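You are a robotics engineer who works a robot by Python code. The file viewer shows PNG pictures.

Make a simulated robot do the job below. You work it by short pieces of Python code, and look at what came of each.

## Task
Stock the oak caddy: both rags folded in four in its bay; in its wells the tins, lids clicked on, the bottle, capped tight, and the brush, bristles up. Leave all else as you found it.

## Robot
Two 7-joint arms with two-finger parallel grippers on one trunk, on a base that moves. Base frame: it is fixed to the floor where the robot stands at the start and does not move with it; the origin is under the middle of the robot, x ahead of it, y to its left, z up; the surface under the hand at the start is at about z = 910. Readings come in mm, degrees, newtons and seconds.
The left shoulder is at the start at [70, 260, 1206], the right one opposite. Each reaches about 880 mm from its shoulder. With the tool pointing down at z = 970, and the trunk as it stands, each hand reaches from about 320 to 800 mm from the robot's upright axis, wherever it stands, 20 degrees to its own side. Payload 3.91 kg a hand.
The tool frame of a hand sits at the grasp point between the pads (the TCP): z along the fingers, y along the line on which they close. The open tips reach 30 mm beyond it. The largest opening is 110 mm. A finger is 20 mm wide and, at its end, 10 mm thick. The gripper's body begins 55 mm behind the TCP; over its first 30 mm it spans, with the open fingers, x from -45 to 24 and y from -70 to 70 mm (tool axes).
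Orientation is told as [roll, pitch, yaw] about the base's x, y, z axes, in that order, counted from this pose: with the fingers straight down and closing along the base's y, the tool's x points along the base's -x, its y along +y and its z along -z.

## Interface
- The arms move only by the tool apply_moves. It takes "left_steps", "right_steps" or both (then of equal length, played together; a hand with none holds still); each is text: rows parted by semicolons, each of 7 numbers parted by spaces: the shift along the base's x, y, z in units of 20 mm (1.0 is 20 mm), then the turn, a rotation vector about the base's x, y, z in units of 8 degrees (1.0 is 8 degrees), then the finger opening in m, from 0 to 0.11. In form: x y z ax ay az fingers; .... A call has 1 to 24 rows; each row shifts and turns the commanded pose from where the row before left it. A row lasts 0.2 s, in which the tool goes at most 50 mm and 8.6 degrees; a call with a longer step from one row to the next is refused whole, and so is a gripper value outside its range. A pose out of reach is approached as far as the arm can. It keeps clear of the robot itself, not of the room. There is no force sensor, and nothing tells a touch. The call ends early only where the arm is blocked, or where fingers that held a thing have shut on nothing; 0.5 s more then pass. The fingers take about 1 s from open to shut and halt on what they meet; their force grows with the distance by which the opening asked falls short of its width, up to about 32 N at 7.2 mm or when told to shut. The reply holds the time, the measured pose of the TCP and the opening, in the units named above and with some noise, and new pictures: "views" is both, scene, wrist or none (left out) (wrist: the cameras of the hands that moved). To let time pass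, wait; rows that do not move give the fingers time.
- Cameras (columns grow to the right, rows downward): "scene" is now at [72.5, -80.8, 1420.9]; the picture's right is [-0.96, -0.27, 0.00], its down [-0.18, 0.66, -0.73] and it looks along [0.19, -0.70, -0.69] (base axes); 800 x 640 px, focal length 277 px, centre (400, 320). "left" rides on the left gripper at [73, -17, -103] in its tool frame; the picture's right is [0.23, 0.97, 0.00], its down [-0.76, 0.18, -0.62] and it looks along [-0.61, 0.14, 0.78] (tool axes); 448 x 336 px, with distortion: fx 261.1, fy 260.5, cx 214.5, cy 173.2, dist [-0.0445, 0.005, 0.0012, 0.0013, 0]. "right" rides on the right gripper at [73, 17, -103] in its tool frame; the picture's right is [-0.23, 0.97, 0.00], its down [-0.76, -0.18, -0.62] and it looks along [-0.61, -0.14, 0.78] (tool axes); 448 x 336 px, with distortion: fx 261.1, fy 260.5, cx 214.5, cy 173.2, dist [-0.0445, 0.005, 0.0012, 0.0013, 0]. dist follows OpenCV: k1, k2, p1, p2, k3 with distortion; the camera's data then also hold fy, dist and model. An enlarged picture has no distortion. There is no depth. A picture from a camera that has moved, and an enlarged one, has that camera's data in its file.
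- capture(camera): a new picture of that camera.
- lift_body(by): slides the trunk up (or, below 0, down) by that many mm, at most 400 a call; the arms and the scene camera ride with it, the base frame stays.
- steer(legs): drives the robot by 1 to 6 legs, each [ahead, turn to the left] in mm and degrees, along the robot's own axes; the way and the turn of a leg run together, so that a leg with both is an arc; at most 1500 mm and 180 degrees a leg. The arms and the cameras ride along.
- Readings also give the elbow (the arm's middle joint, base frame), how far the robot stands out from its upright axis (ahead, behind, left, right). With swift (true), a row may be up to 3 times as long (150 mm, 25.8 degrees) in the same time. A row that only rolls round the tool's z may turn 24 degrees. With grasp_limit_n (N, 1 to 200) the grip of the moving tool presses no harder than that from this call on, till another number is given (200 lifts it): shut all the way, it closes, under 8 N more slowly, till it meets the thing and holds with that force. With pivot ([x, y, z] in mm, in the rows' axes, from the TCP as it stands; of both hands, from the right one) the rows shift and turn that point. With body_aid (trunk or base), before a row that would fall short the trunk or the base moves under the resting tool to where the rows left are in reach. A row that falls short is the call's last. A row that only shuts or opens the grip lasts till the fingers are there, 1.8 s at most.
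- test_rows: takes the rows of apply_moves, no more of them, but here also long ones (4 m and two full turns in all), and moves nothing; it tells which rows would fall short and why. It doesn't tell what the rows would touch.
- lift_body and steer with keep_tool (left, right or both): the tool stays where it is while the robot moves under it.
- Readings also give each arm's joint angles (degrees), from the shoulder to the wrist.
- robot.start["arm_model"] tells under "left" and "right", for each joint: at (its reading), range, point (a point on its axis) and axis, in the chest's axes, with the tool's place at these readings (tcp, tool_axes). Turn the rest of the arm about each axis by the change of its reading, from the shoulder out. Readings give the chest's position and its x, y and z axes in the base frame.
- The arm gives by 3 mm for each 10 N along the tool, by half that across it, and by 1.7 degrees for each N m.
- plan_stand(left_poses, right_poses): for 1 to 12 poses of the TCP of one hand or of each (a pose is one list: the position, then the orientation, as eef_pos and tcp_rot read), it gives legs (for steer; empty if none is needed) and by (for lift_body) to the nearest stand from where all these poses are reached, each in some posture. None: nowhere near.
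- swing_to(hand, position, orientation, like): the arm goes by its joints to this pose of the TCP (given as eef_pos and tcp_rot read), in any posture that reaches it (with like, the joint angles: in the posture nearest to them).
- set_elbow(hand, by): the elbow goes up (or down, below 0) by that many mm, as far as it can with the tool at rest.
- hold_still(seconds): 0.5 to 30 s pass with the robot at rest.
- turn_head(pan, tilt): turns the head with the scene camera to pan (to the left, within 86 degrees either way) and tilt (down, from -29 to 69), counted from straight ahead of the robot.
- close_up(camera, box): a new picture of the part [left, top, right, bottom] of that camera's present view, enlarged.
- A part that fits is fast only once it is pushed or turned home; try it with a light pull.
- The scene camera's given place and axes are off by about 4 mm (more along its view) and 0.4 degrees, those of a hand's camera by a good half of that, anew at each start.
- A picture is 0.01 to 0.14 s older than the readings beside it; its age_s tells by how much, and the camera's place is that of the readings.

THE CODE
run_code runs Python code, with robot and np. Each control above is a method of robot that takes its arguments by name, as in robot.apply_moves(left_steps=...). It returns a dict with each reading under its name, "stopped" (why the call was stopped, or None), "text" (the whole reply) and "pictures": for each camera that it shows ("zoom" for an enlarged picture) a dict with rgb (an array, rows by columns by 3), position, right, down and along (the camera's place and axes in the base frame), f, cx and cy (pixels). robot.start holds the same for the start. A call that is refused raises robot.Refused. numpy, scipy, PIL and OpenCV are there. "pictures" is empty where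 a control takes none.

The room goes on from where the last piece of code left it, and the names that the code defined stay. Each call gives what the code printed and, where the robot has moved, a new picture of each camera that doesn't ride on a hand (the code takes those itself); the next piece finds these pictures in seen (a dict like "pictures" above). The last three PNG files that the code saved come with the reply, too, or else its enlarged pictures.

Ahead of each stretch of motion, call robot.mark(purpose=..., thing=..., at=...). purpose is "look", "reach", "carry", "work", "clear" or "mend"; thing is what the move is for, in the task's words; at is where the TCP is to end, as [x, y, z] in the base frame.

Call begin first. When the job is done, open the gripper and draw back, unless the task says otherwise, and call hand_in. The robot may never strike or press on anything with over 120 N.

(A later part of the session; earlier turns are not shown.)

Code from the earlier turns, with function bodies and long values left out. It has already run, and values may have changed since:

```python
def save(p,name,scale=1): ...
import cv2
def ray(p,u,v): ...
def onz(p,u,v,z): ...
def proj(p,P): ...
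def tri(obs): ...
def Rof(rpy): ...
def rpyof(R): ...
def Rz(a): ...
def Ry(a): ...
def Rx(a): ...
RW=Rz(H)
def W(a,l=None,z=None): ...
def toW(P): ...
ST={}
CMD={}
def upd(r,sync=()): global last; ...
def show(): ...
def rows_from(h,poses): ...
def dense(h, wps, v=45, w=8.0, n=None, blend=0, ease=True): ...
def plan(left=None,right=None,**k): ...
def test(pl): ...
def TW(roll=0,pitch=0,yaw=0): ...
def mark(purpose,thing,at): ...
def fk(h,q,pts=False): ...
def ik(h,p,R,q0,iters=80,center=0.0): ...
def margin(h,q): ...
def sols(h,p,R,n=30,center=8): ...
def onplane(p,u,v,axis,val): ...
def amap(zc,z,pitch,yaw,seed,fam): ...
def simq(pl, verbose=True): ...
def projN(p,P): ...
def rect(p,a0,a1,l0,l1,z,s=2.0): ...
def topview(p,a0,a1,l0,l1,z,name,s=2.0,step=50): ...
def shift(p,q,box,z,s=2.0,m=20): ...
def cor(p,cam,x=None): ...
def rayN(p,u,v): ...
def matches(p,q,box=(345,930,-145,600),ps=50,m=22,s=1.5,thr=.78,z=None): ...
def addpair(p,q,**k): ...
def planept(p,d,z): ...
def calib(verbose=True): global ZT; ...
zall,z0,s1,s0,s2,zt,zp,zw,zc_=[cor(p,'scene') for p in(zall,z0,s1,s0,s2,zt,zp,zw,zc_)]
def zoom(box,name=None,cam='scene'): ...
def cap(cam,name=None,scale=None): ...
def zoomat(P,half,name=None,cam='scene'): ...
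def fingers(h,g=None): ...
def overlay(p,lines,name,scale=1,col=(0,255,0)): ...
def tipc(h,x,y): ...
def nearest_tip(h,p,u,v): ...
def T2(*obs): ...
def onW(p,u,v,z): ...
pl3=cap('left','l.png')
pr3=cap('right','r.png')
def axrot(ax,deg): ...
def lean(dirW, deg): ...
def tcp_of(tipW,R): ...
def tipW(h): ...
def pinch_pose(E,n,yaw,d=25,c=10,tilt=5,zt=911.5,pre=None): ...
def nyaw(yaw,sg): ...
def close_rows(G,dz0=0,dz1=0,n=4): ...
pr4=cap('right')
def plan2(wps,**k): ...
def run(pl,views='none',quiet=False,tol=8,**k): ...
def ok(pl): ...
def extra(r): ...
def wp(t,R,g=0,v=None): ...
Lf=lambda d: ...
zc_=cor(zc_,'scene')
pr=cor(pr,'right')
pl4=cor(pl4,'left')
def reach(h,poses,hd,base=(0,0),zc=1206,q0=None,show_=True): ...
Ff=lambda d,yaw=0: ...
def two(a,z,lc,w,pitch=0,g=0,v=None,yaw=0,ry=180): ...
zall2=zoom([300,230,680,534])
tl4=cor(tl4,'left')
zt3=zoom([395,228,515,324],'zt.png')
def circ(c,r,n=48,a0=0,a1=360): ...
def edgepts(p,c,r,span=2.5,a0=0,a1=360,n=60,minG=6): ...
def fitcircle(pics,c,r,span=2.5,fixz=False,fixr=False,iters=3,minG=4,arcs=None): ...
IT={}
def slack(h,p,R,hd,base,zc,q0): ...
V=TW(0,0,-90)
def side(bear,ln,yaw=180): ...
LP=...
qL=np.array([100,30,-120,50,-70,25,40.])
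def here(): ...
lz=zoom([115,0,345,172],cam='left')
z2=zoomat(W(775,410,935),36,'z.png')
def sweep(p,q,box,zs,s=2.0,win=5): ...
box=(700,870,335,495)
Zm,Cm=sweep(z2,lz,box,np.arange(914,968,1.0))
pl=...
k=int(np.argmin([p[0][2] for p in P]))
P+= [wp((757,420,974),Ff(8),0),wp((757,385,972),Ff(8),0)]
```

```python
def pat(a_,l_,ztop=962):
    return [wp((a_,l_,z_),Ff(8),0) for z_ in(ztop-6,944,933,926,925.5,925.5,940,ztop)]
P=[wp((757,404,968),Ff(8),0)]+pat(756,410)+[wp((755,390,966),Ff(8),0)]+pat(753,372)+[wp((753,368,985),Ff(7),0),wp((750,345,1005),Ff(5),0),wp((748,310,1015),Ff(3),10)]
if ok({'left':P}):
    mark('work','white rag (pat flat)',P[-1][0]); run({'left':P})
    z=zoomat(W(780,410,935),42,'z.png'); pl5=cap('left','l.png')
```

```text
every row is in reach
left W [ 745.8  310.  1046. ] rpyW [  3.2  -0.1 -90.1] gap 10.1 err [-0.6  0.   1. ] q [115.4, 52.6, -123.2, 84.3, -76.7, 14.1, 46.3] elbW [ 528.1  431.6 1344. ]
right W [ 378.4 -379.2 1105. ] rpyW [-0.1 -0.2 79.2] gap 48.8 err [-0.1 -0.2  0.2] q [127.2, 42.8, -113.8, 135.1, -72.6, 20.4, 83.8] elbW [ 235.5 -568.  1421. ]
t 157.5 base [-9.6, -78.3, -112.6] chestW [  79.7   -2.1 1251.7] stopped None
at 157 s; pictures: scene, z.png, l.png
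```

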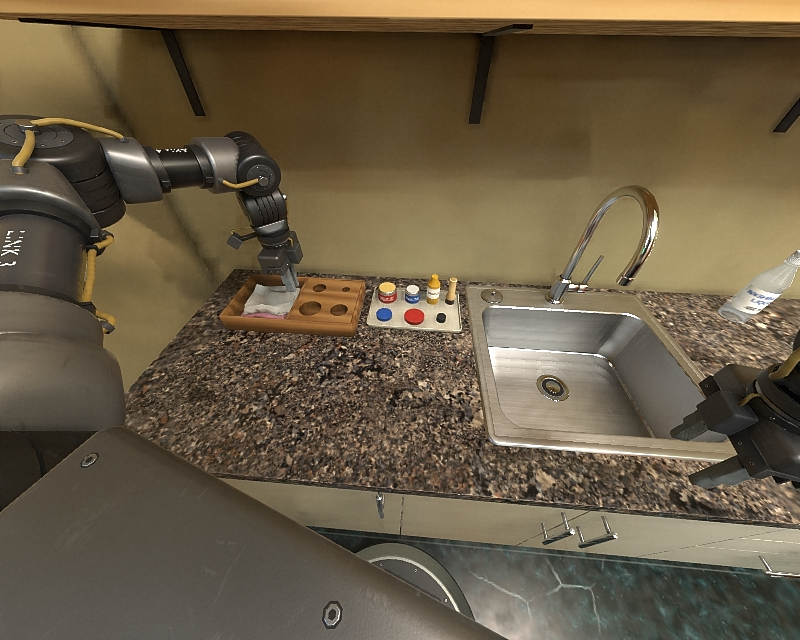

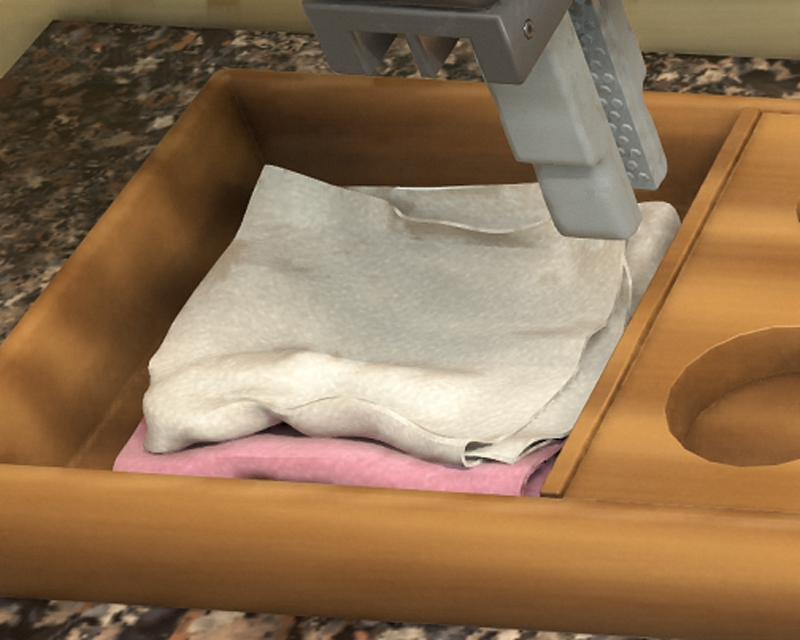

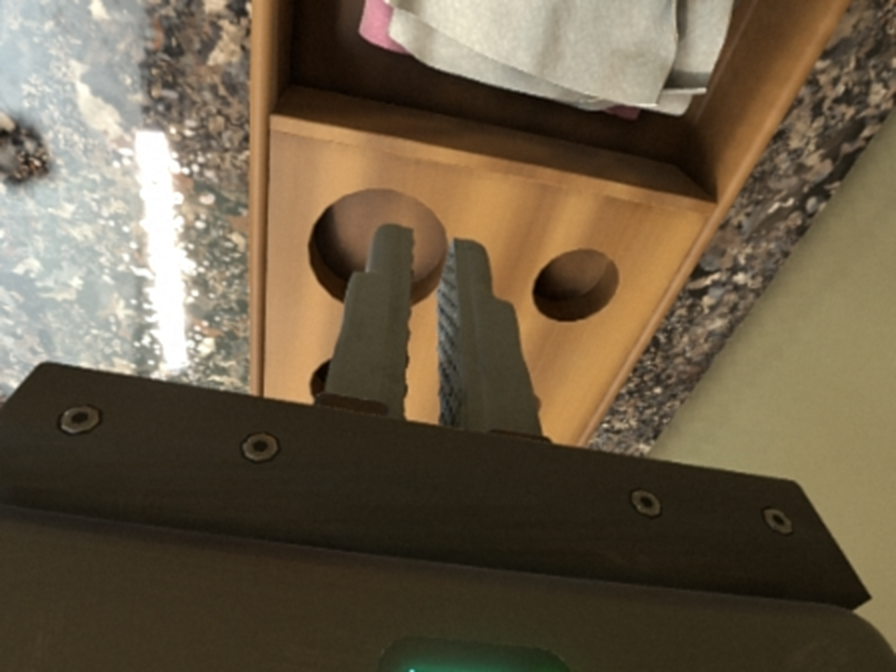

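```python
pw0=pl5; zcad=zoomat(W(780,240,955),42)
mark('reach','wax tin lid',W(773,-2,1000))
pl=plan(left=[(W(765,235,1045),V,72)],v=30); run(pl,quiet=True)
pw1=cap('left','l0.png'); pw1z=zoom([110,20,350,200],cam='left')
pl=plan(left=[(W(772,60,1030),V,74)],v=45); run(pl)
pt1=cap('left','l.png')
WL={}
for n,c,r0 in[('big',(737,277,957),30),('small',(739,199,957),24),('bottle',(825.5,278.4,957),19.5),('brush',(826.6,200,957),11.5)]:
    x,m,k=fitcircle([zcad,cor(zc_,'scene'),pw1,cor(pr,'right')],c,r0,span=3); WL[n]=x; print(n,x,m,k)
overlay(pw1,[circ(x[:3],x[3]) for x in WL.values()],'l0.png',2); overlay(zcad,[circ(x[:3],x[3]) for x in WL.values()],'z.png',1)
```

```text
left W [ 772.    60.2 1030.6] rpyW [ -0.1   0.1 -90. ] gap 72.0 err [-0.   0.2  0.6] q [106.5, 18.7, -121.2, 65.0, -73.2, 24.9, 62.5] elbW [ 591.1  215.6 1340. ]
right W [ 378.4 -378.9 1105.2] rpyW [-0.1 -0.1 79.2] gap 48.8 err [-0.1  0.1  0.4] q [127.3, 42.8, -113.8, 135.1, -72.7, 20.6, 83.8] elbW [ 235.5 -568.  1421. ]
t 160.1 base [-9.6, -78.3, -112.6] chestW [  79.6   -1.6 1250.9] stopped None
big [737.  276.2 958.   29.2] 0.23 [60, 60, 39, 55]
small [738.5 198.4 957.8  23.3] 0.18 [60, 60, 53, 60]
bottle [825.  277.8 957.9  19.3] 0.17 [60, 60, 59, 49]
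brush [826.5 200.1 957.8  11.3] 0.24 [60, 60, 39, 59]
at 160 s; pictures: scene, l.png, l0.png, z.png
```

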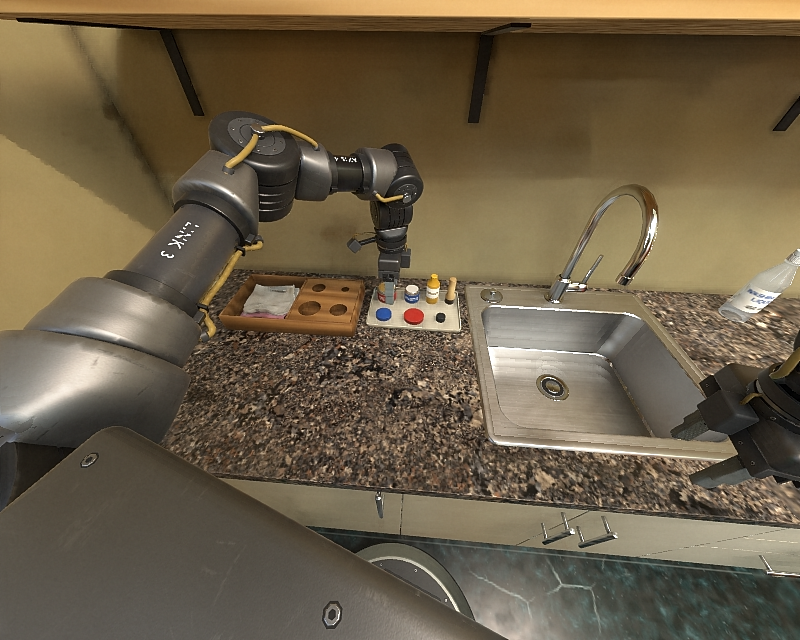

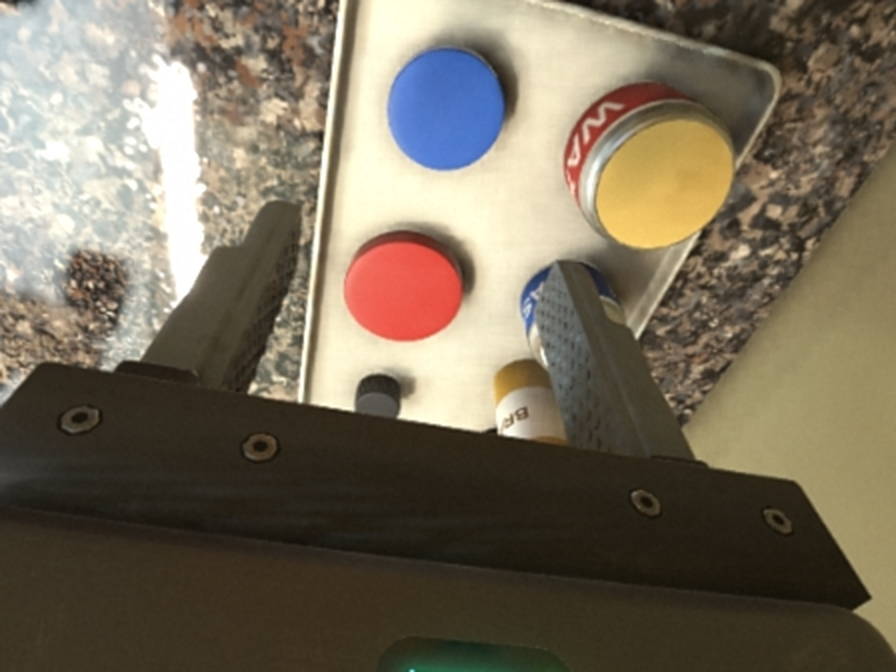

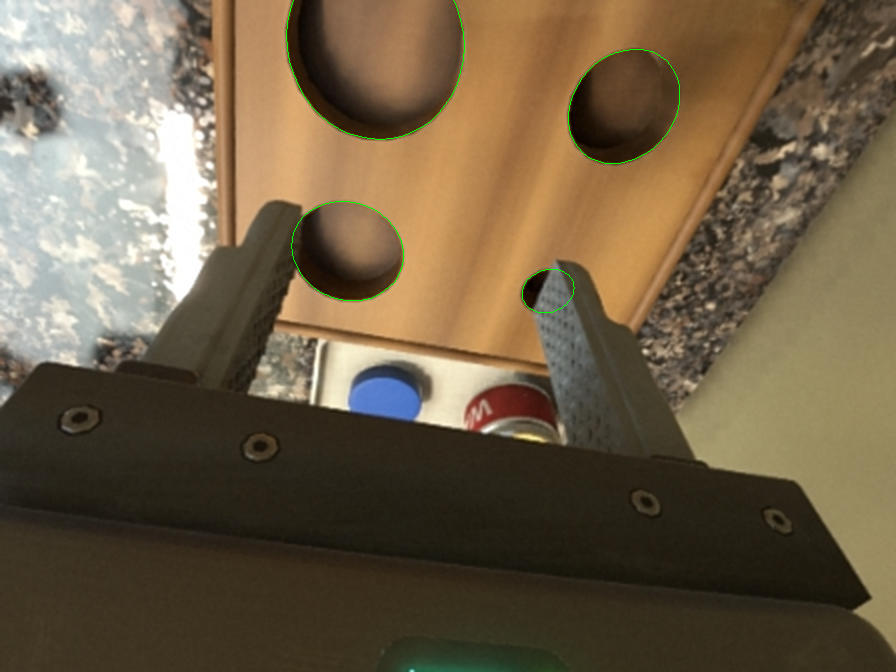

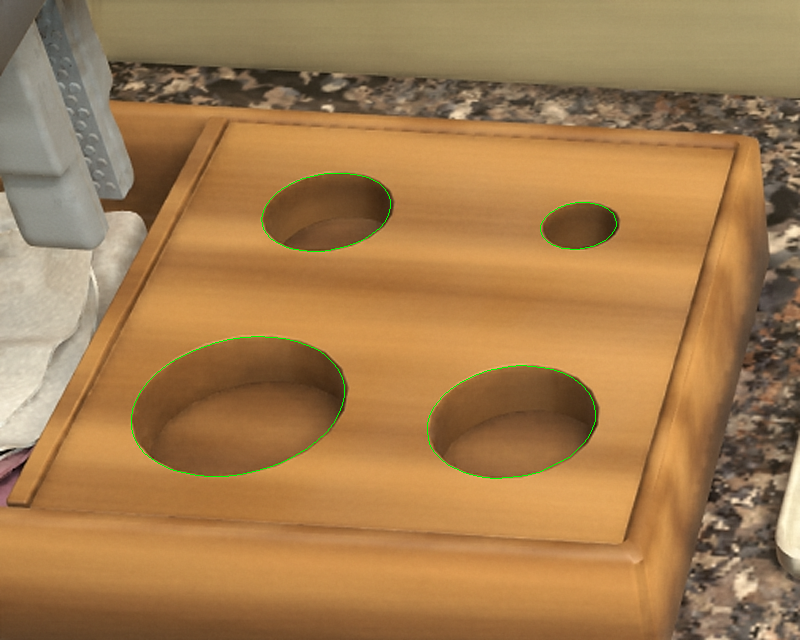

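```python
zall3=zoom([130,270,490,500])
for p,q in[(zall,pl3),(zall,pl4),(zall,pr3),(zall,pr4),(zall,zall2),(zall,zall3),(zall3,pw0),(zall3,pw1),(zall3,pt1)]:
    addpair(cor(p,p['cam']),cor(q,q['cam']),m=8)
calib()
RC=lambda p: cor(p,p['cam'])
zt4=zoomat(W(820,0,950),52)
for n in('blue','red','wax'):
    x=IT[n]; print(n,'multi',fitcircle([RC(zt3),RC(tl4),RC(pt1)],x[:3],x[3])[0],[fitcircle([RC(p)],x[:3],x[3],fixz=True)[0] for p in(zt3,tl4,pt1)])
for n in WL:
    x=WL[n]; print(n,[fitcircle([RC(p)],x[:3],x[3],fixz=True)[0] for p in(zcad,pw1,pr)])
print('rim',onW(RC(pt1),325/2,200/2,921),onW(RC(pt1),316/2,290/2,921),onW(RC(pt1),317/2,200/2,921))
for n,(u,v) in dict(big=(262,383),small=(520,411),bottle=(345,218)).items():
    x=WL[n]; o,d=ray(RC(zcad),u,v); o=toW(o);d=toW(d); ts=np.linspace(700,1100,4000); P=o+ts[:,None]*d; rr=np.linalg.norm(P[:,:2]-x[:2],axis=1); i=np.where(rr<x[3])[0][-1]; print(n,'floor',P[i])
```

```text
scene left 15
scene left 28
scene right 5
scene right 9
scene scene 62
scene scene 105
scene left 0
scene left 1
scene left 1
scene scene 54 mean [-0.2  0. ] sd [0.6 0.5]
scene scene 70 mean [0.1 0.1] sd [0.3 0.3]
scene right 18 mean [-0.   0.1] sd [0.2 0.2]
scene right 15 mean [ 0.1 -0. ] sd [0.1 0.1]
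scene left 25 mean [-0.1 -0.1] sd [0.1 0.2]
scene right 5 mean [-0.1  0. ] sd [0.1 0.1]
scene left 15 mean [0.1 0.1] sd [0.1 0. ]
scene left 28 mean [ 0.  -0.1] sd [0.1 0.1]
scene right 5 mean [0.1 0.1] sd [0.1 0. ]
scene right 9 mean [0. 0.] sd [0.  0.1]
scene scene 62 mean [-0.2 -0.1] sd [0.  0.1]
scene scene 105 mean [-0.1 -0.8] sd [0.1 0.1]
extra scene [-0.   0.4 -0.5]
extra scene [-0.3  0.2  0.1]
extra scene [-0.   0.3 -0.3]
extra scene [0.2 0.  0.2]
{'scene': array([-0.01,  3.34,  5.25,  0.39,  0.39, -0.51]), 'left': array([ 0.17,  0.61, -3.31, -0.25, -0.02,  0.08]), 'right': array([-1.36, -1.49,  2.86,  0.11, -0.13,  0.04])} 910.3240211560855 
sd [0.63 0.69 0.43 0.06 0.05 0.02 0.81 0.82 0.81 0.1  0.11 0.1  0.96 0.85
 0.67 0.11 0.13 0.07 0.55]
blue multi [772.7  83.  925.6  22.4] [array([772.6,  82.8, 925.7,  22.4]), array([772.5,  82.7, 925.7,  22.2]), array([772.8,  83.8, 925.7,  22.5])]
red multi [773.3  -2.2 925.5  28.3] [array([773. ,  -2.3, 925.8,  28.4]), array([772.8,  -2.3, 925.8,  28.2]), array([773.3,  -1.7, 925.8,  28.2])]
wax multi [852.9  83.4 955.3  24.1] [array([852.8,  83.3, 955.4,  24.1]), array([852.5,  83.2, 955.4,  24.1]), array([853. ,  84.1, 955.4,  24.1])]
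big [array([737.2, 275.7, 958. ,  29.3]), array([737.1, 276.4, 958. ,  29.1]), array([737.4, 276.6, 958. ,  29. ])]
small [array([738.7, 197.7, 957.8,  23.4]), array([738.6, 198.7, 957.8,  23.3]), array([738.8, 198.7, 957.8,  23.2])]
bottle [array([825.4, 277.2, 957.9,  19.4]), array([825.1, 278.1, 957.9,  19.3]), array([825.5, 278.3, 957.9,  19.2])]
brush [array([826.7, 199.3, 957.8,  11.5]), array([826.6, 199.8, 957.8,  11.4]), array([826.8, 200.4, 957.8,  11.3])]
rim [731.1  36.  921. ] [731.8 -11.3 921. ] [727.7  35.2 921. ]
big floor [765.5 282.4 940.4]
small floor [761.1 204.2 940.6]
bottle floor [844.  281.1 940.5]
at 160 s; pictures: 340_zoom.png, 342_zoom.png
```

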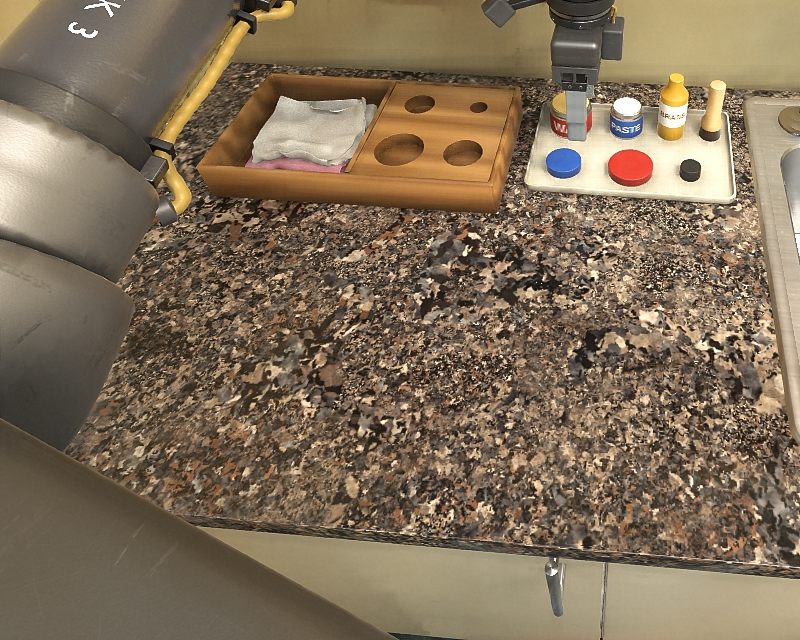

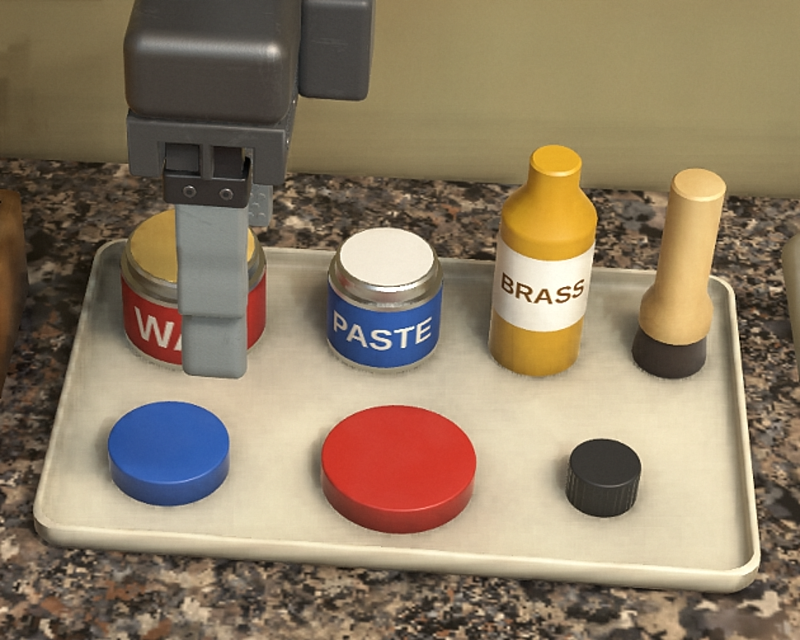

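```python
mark('reach','wax tin lid',W(773,-2,945))
r=robot.steer(legs=[[15,-5]],keep_tool='left'); upd(r,('left','right')); print(extra(r),r['stopped'])
hd,base,zc=here(); print(hd,base,zc)
print(list(LP),[slack('left',p,R,hd,base,zc,qL)[0] for p,R in LP.values()])
Vr=TW(0,0,-45)
pl=plan(left=[(W(773,-2,975),Vr,66)],v=30)
if ok(pl):
    run(pl); p=cap('left'); pz=zoom([110,40,350,215],cam='left')
    x=IT['red']; xr,m,k=fitcircle([pz],(773,-2,925.6),28.3,fixz=True); print(xr,m,k); overlay(pz,[circ(xr[:3],xr[3])],'l.png',2)
```

```text
[] None
-21.943932654996114 (np.float64(92.89173389992654), np.float64(-6.928619852844863)) 1250.8999999999999
['paste', 'pasteUp', 'wax', 'red', 'cap', 'wellB', 'wellT', 'wellBr', 'rag', 'scr'] [11, 9, 10, 13, 13, 3, 5, 6, 7, 13]
every row is in reach
left W [772.9  -2.2 975. ] rpyW [  0.    0.1 -44.9] gap 65.2 err [-0.1 -0.2  0. ] q [98.9, 22.1, -113.6, 69.0, -73.9, 14.9, 114.3] elbW [ 631.4  182.4 1295. ]
right W [ 357.4 -408.8 1104.7] rpyW [-0.1 -0.2 74.3] gap 48.8 err [0.3 0.  0. ] q [127.0, 42.9, -113.4, 135.2, -72.9, 20.6, 83.7] elbW [ 198.9 -584.6 1419. ]
t 163.9 base [-21.9, -91.5, -117.3] chestW [  93.2   -6.9 1250.9] stopped None
[773.6  -2.9 925.6  28.3] 0.06 [60]
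at 164 s; pictures: scene, l.png
```

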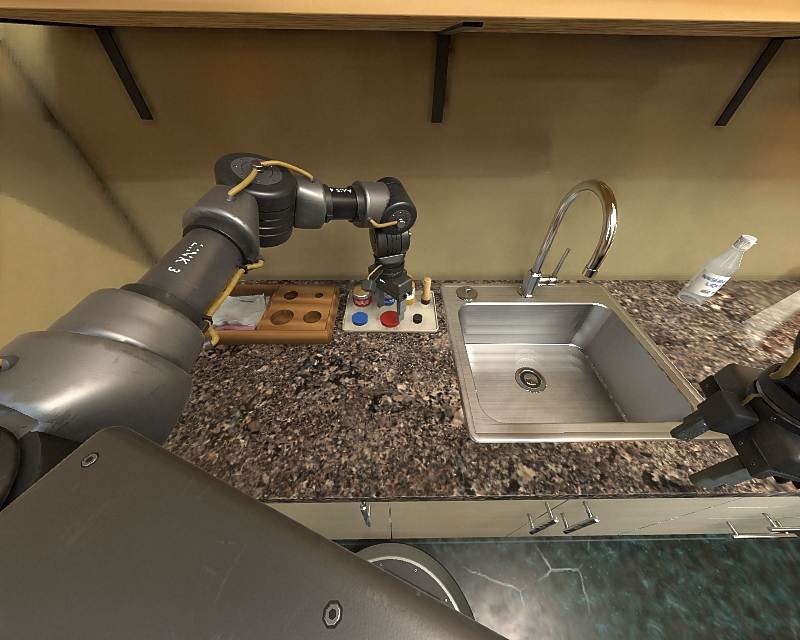

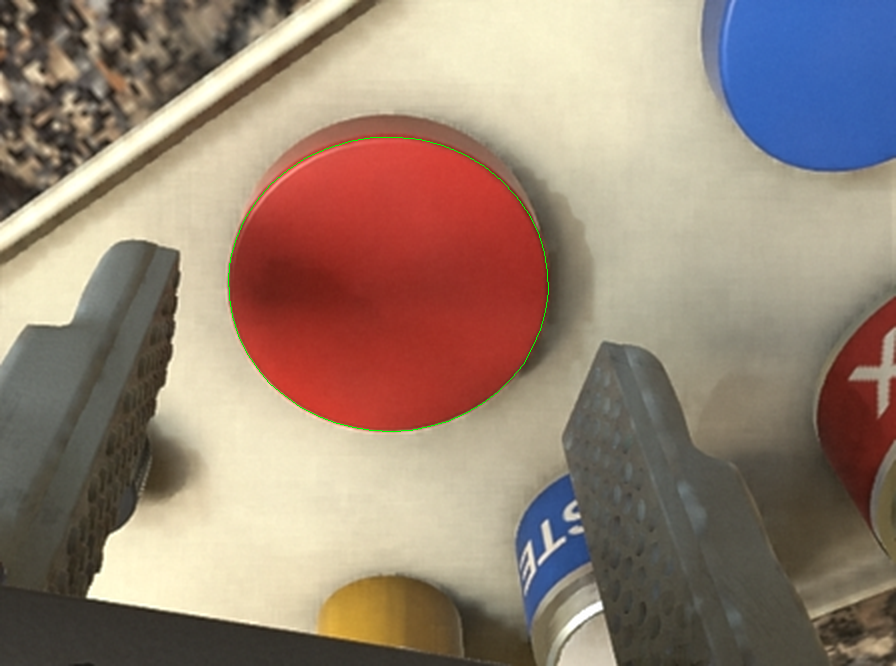

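```python
pl=plan(left=[(W(773.4,-2.6,944.8),Vr,65)],v=12)
run(pl,quiet=True)
p0=CMD['left']['p']
run({'left':[(p0,Vr,0)]})
pz=zoom([110,60,350,235],cam='left')
def toolrel(h,cW): s=ST[h]; return s['R'].T@(W(cW)-s['p'])
xr,m,k=fitcircle([pz],(773.4,-2.6,925.6),28.3,fixz=True); print(xr,m,k,toolrel('left',xr[:3])); overlay(pz,[circ(xr[:3],xr[3])],'l.png',2)
```

```text
left W [773.3  -2.5 944.5] rpyW [ -0.1   0.1 -45.1] gap 55.8 err [-0.1  0.1 -0.3] q [95.7, 21.7, -113.9, 67.3, -71.7, 13.2, 113.5] elbW [ 632.7  179.5 1274. ]
right W [ 357.3 -408.6 1104.7] rpyW [-0.1 -0.2 74.3] gap 48.8 err [0.2 0.2 0. ] q [127.0, 42.9, -113.4, 135.2, -72.9, 20.6, 83.7] elbW [ 198.9 -584.6 1419. ]
t 166.2 base [-21.9, -91.5, -117.3] chestW [  93.1   -6.8 1250.9] stopped None
[772.8  -2.8 925.6  28.3] 0.11 [60] [ 0.1 -0.6 18.9]
at 166 s; pictures: scene, l.png
```

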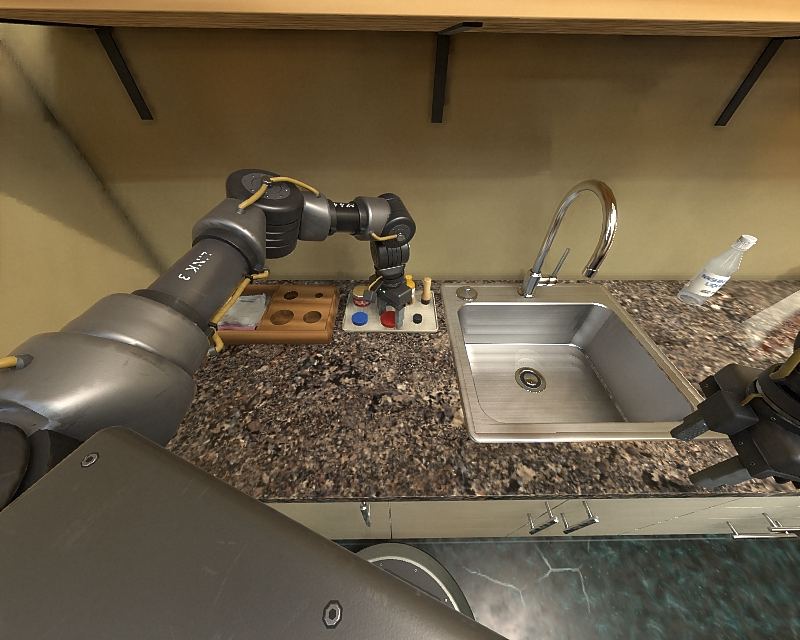

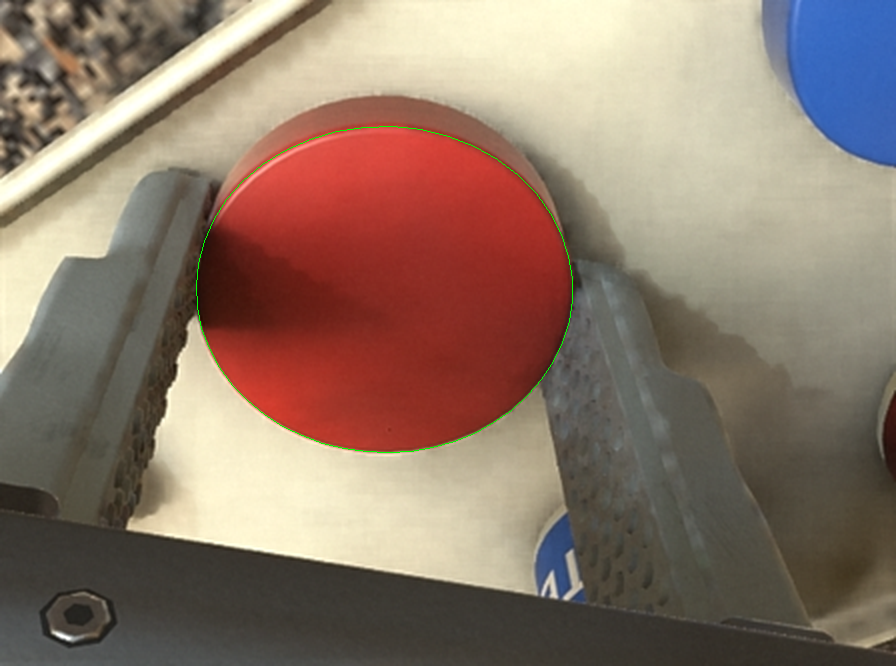

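```python
LIDREL=toolrel('left',xr[:3])
pl=plan(left=[(W(776,0,990),Vr,0),(W(800,30,1008),Vr,0),(W(852.9,83.5,1015),Vr,0)],v=28,blend=.6)
if ok(pl):
    mark('carry','wax tin lid',W(852.9,83.5,977)); run(pl)
    pz=zoom([110,30,350,205],cam='left')
    s=ST['left']; c=toW(s['p']+s['R']@LIDREL)
    xl,m,k=fitcircle([pz],c,28.3,fixz=True); print('lid',xl,m,k,toolrel('left',xl[:3]))
    xt,m,k=fitcircle([pz],(852.9,83.5,955.3),24.1,fixz=True,fixr=True,arcs=[(60,210)],span=2); print('tin',xt,m,k)
    overlay(pz,[circ(xl[:3],xl[3]),circ(xt[:3],xt[3])],'l.png',2)
    z=zoomat(W(852,83,965),25,'z.png')
```

```text
every row is in reach
left W [ 853.    83.7 1015.5] rpyW [  0.    0.1 -45.1] gap 55.8 err [0.1 0.2 0.5] q [103.0, 21.1, -128.7, 46.7, -72.8, 31.9, 93.2] elbW [ 628.6  180.1 1314. ]
right W [ 357.3 -408.8 1104.7] rpyW [-0.1 -0.2 74.3] gap 48.8 err [0.2 0.  0. ] q [127.0, 42.9, -113.4, 135.2, -72.9, 20.5, 83.7] elbW [ 198.9 -584.6 1419. ]
t 168.1 base [-21.9, -91.5, -117.3] chestW [  93.1   -6.9 1251. ] stopped None
lid [852.5  83.2 996.6  28.3] 0.15 [55] [-0.1 -0.7 18.9]
tin [851.7  81.9 955.3  24.1] 0.33 [50]
at 168 s; pictures: scene, l.png, z.png
```

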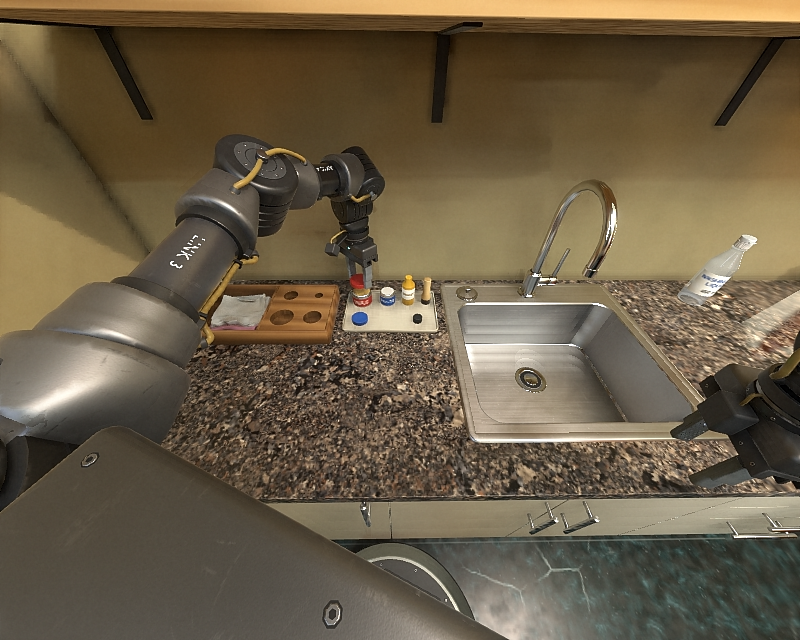

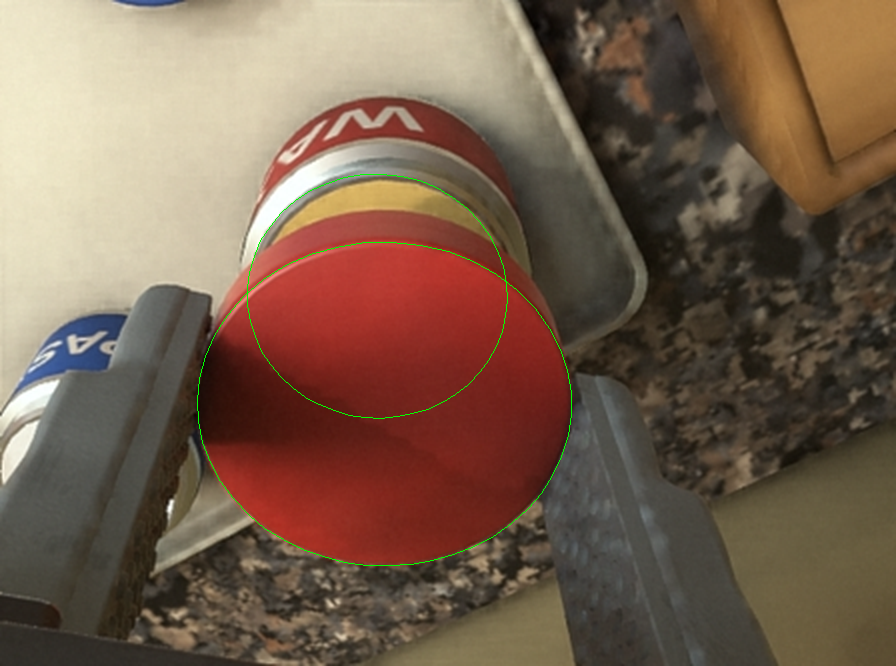

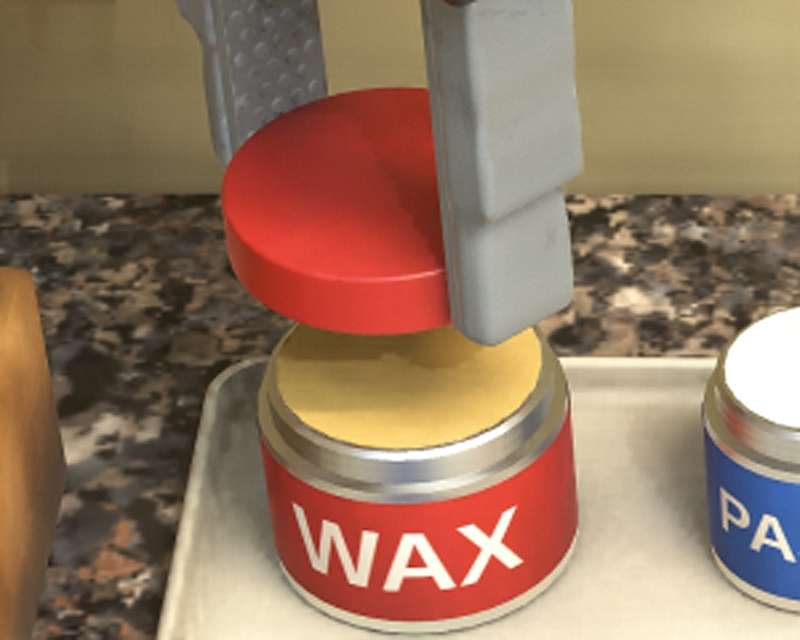

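```python
def chroma(p):
    q=dict(p); lab=cv2.cvtColor(p['rgb'],cv2.COLOR_RGB2LAB); lab[...,0]=150; q['rgb']=cv2.cvtColor(lab,cv2.COLOR_LAB2RGB); return q
xt=fitcircle([chroma(pz)],(852.9,83.5,955.3),24.1,fixz=True,fixr=True,arcs=[(90,180)],span=1.8,minG=2); print('tin hand',xt)
xs=fitcircle([chroma(z)],(852.9,83.5,955.3),24.1,fixz=True,fixr=True,arcs=[(70,290)],span=1.8,minG=1); print('tin scene',xs)
ls=fitcircle([z],(852.9,83.5,996.6),28.3,fixz=True,fixr=True,arcs=[(10,190)],span=1.8,minG=1); print('lid scene',ls)
overlay(z,[circ(xs[0][:3],24.1),circ(ls[0][:3],28.3),circ(xs[0][:3]-[0,0,8],28),circ(xs[0][:3]-[0,0,42],28)],'z.png')
overlay(pz,[circ(xl[:3],xl[3]),circ(xt[0][:3],24.1),circ(xt[0][:3]-[0,0,42],28)],'l.png',2)
```

```text
tin hand (array([853.2,  82.4, 955.3,  24.1]), 0.05, [58])
tin scene (array([852.9,  83. , 955.3,  24.1]), 0.16, [59])
lid scene (array([851.4,  83.5, 996.6,  28.3]), 0.11, [59])
at 168 s; pictures: z.png, l.png
```

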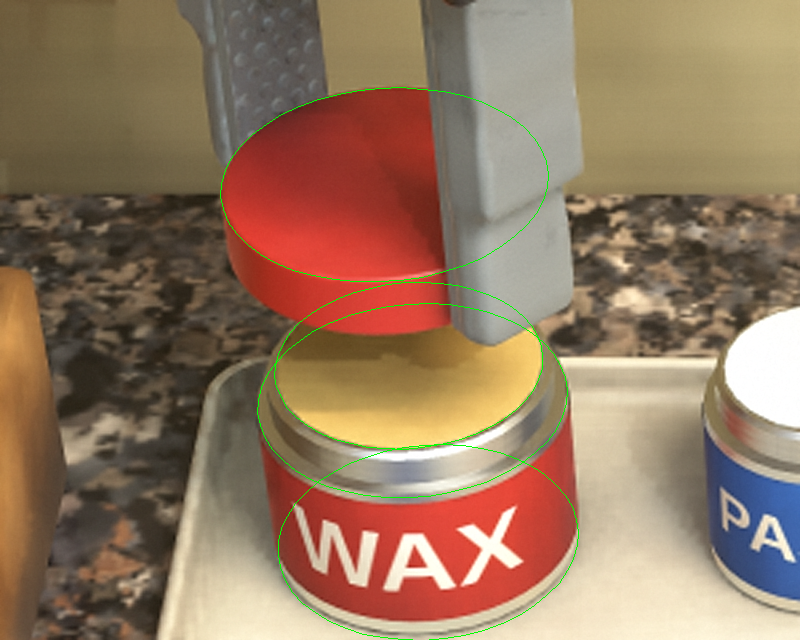

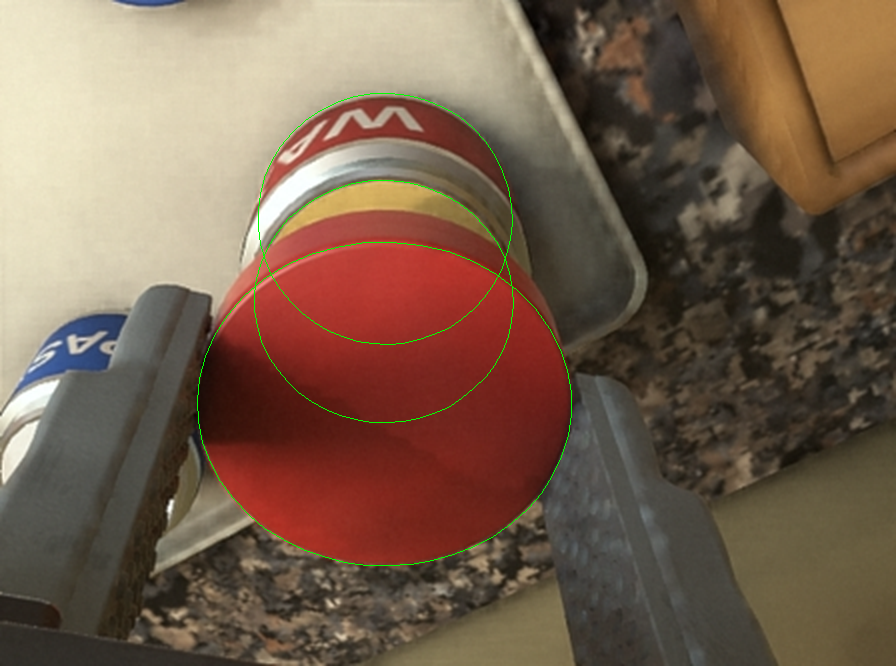

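```python
def step(h,pW,R=None,g=None,n=1):
    c=CMD[h]; R=c['R'] if R is None else R; g=c['g'] if g is None else g; p=W(pW)
    r=run({h:[(c['p']+(p-c['p'])*(i+1)/n,R,g) for i in range(n)]},quiet=True,tol=25)
    e=toW(ST[h]['p']-CMD[h]['p']); print('cmd z %.1f  meas'%pW[2],toW(ST[h]['p']),'err',e,'rpy',rpyof(RW.T@ST[h]['R']),'gap',ST[h]['g']); return r
T=(853.7,82.8)
mark('work','wax tin lid (press on)',W(*T,977))
run(plan(left=[(W(*T,992),Vr,0),(W(*T,982),Vr,0,5)],v=12),quiet=True); print(toW(ST['left']['p']))
for zz in(978,974): step('left',(*T,zz))
z=zoomat(W(852,83,955),25,'z.png'); pz=zoom([110,30,350,205],cam='left'); save(pz,'l.png',2)
```

```text
[854.5  83.3 982.4]
cmd z 978.0  meas [854.4  82.9 980.2] err [0.7 0.1 2.2] rpy [ -0.1   0.1 -45.1] gap 55.8
cmd z 974.0  meas [854.   82.7 980.1] err [ 0.3 -0.1  6.1] rpy [  0.1  -0.1 -45. ] gap 55.8
at 171 s; pictures: scene, z.png, l.png
```

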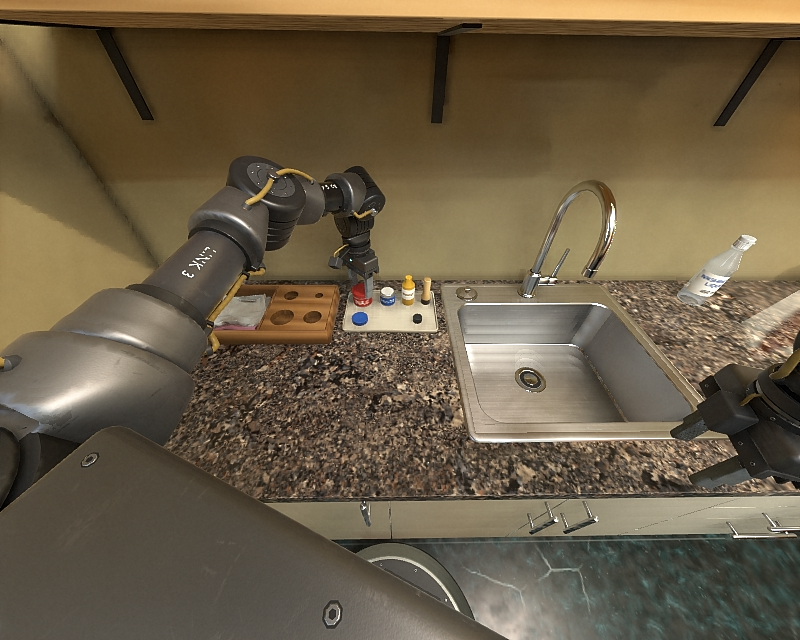

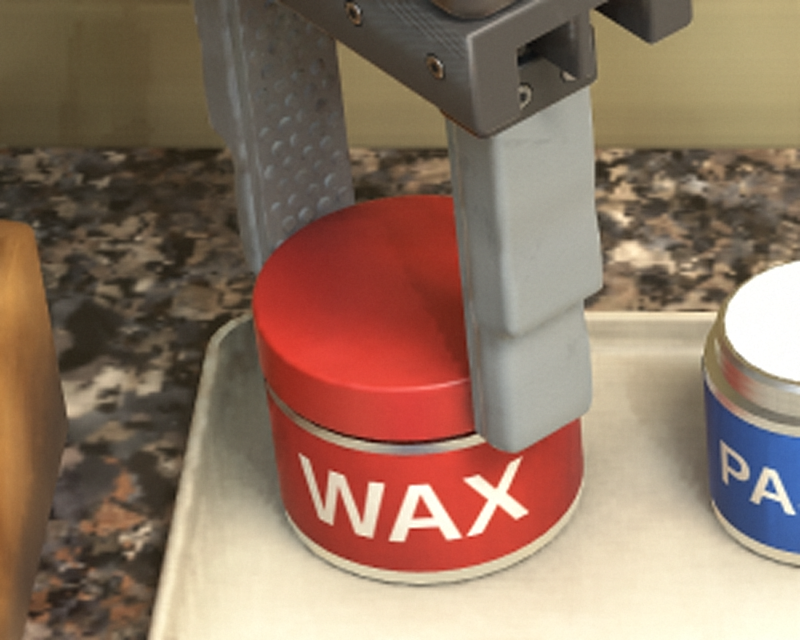

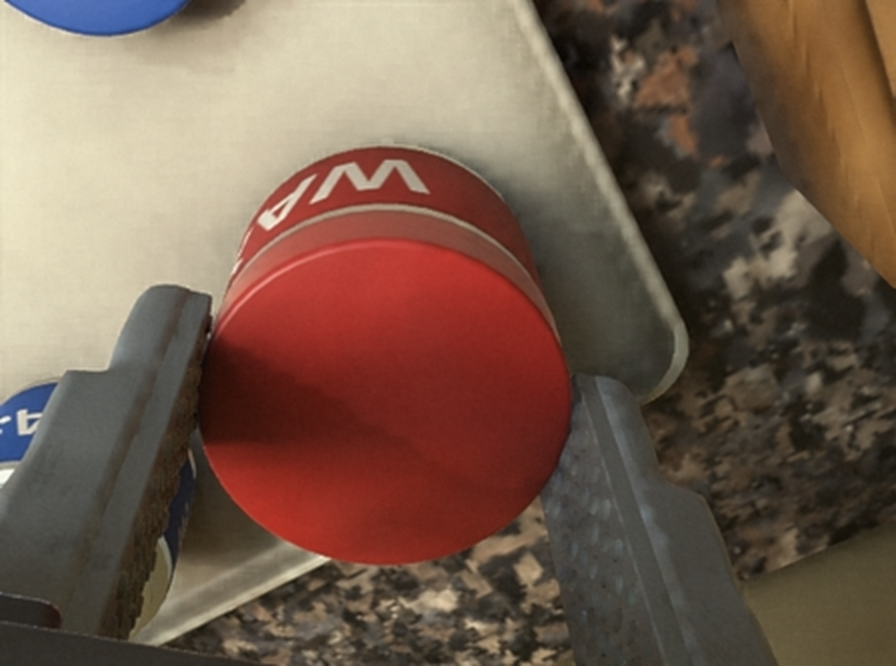

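```python
z0_=ST['left']['p'][2]
for zz in(970.5,967,964):
    step('left',(*T,zz))
    if ST['left']['p'][2]<z0_-1.2: break
z=zoomat(W(852,83,955),25,'z.png'); pz=zoom([110,30,350,205],cam='left'); save(pz,'l.png',2)
s=ST['left']; c=toW(s['p']+s['R']@LIDREL); xl=fitcircle([pz],c,28.3,fixr=True); print(xl,toolrel('left',xl[0][:3]))
```

```text
cmd z 970.5  meas [853.8  82.6 979.9] err [ 0.1 -0.2  9.4] rpy [  0.2  -0.2 -45. ] gap 55.8
cmd z 967.0  meas [854.2  82.6 978.9] err [ 0.5 -0.2 11.9] rpy [  0.2  -0.3 -45. ] gap 55.8
cmd z 964.0  meas [854.   82.5 977.5] err [ 0.3 -0.3 13.5] rpy [  0.4  -0.5 -44.8] gap 56.0
(array([853.8,  82. , 959.4,  28.3]), 0.12, [57]) [-0.  -0.7 18.1]
at 172 s; pictures: scene, z.png, l.png
```

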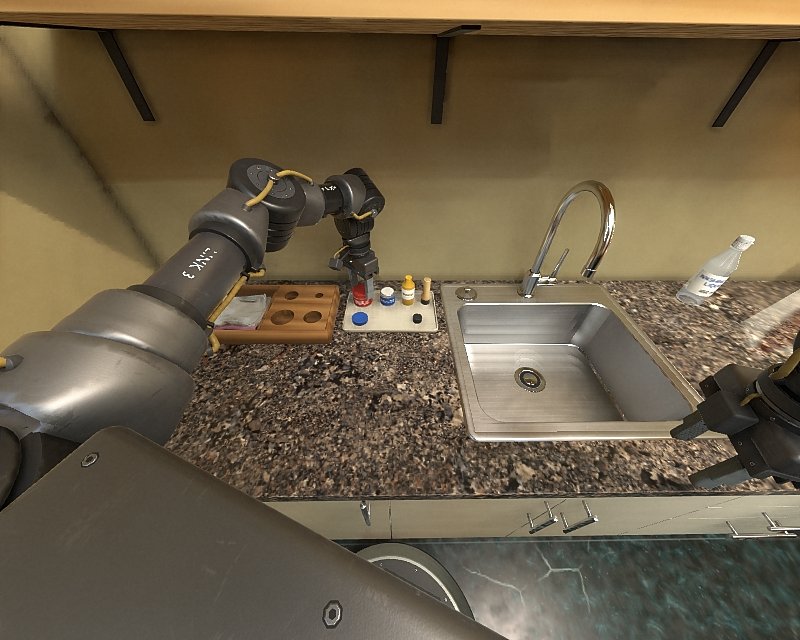

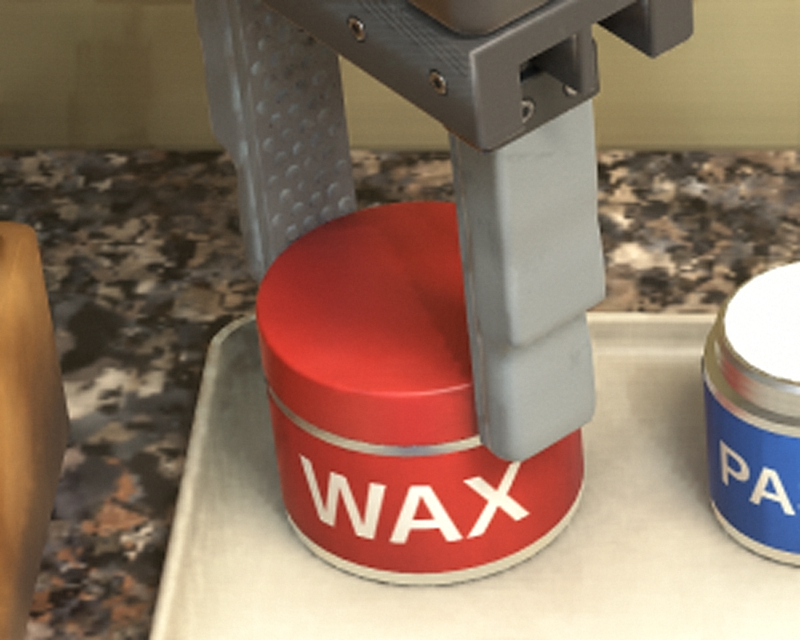

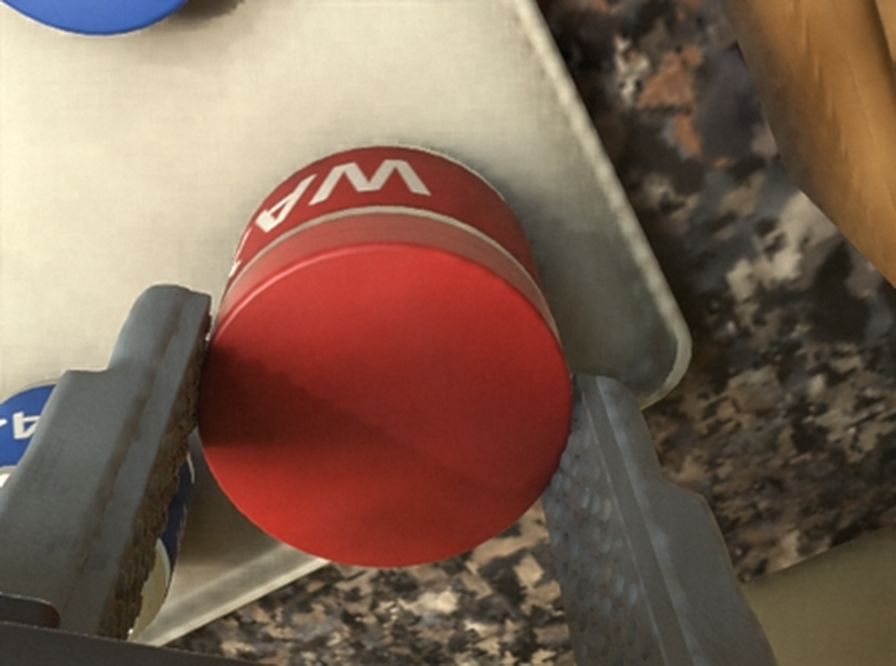

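```python
mark('work','wax tin lid (light pull)',W(*T,995))
run(plan(left=[(W(*T,978),Vr,0),(W(*T,995),Vr,0)],v=9),tol=10)
z=zoomat(W(852,83,962),25,'z.png'); pz=zoom([110,30,350,205],cam='left'); save(pz,'l.png',2)
s=ST['left']; c=toW(s['p']+s['R']@LIDREL); xl=fitcircle([pz],c,28.3,fixr=True); print(xl,toolrel('left',xl[0][:3]))
```

```text
left W [854.1  83.1 995. ] rpyW [ -0.1   0.1 -45.1] gap 55.8 err [0.4 0.3 0. ] q [100.5, 20.9, -127.4, 45.3, -72.1, 30.3, 92.8] elbW [ 630.8  178.3 1299. ]
right W [ 357.5 -408.6 1105. ] rpyW [-0.1 -0.2 74.3] gap 48.8 err [0.4 0.2 0.3] q [127.0, 42.9, -113.4, 135.2, -72.9, 20.6, 83.7] elbW [ 198.9 -584.6 1420. ]
t 173.7 base [-21.9, -91.5, -117.3] chestW [  93.3   -6.7 1251. ] stopped None
(array([853.9,  82.4, 977.2,  28.3]), 0.15, [56]) [-0.4 -0.6 17.8]
at 174 s; pictures: scene, z.png, l.png
```

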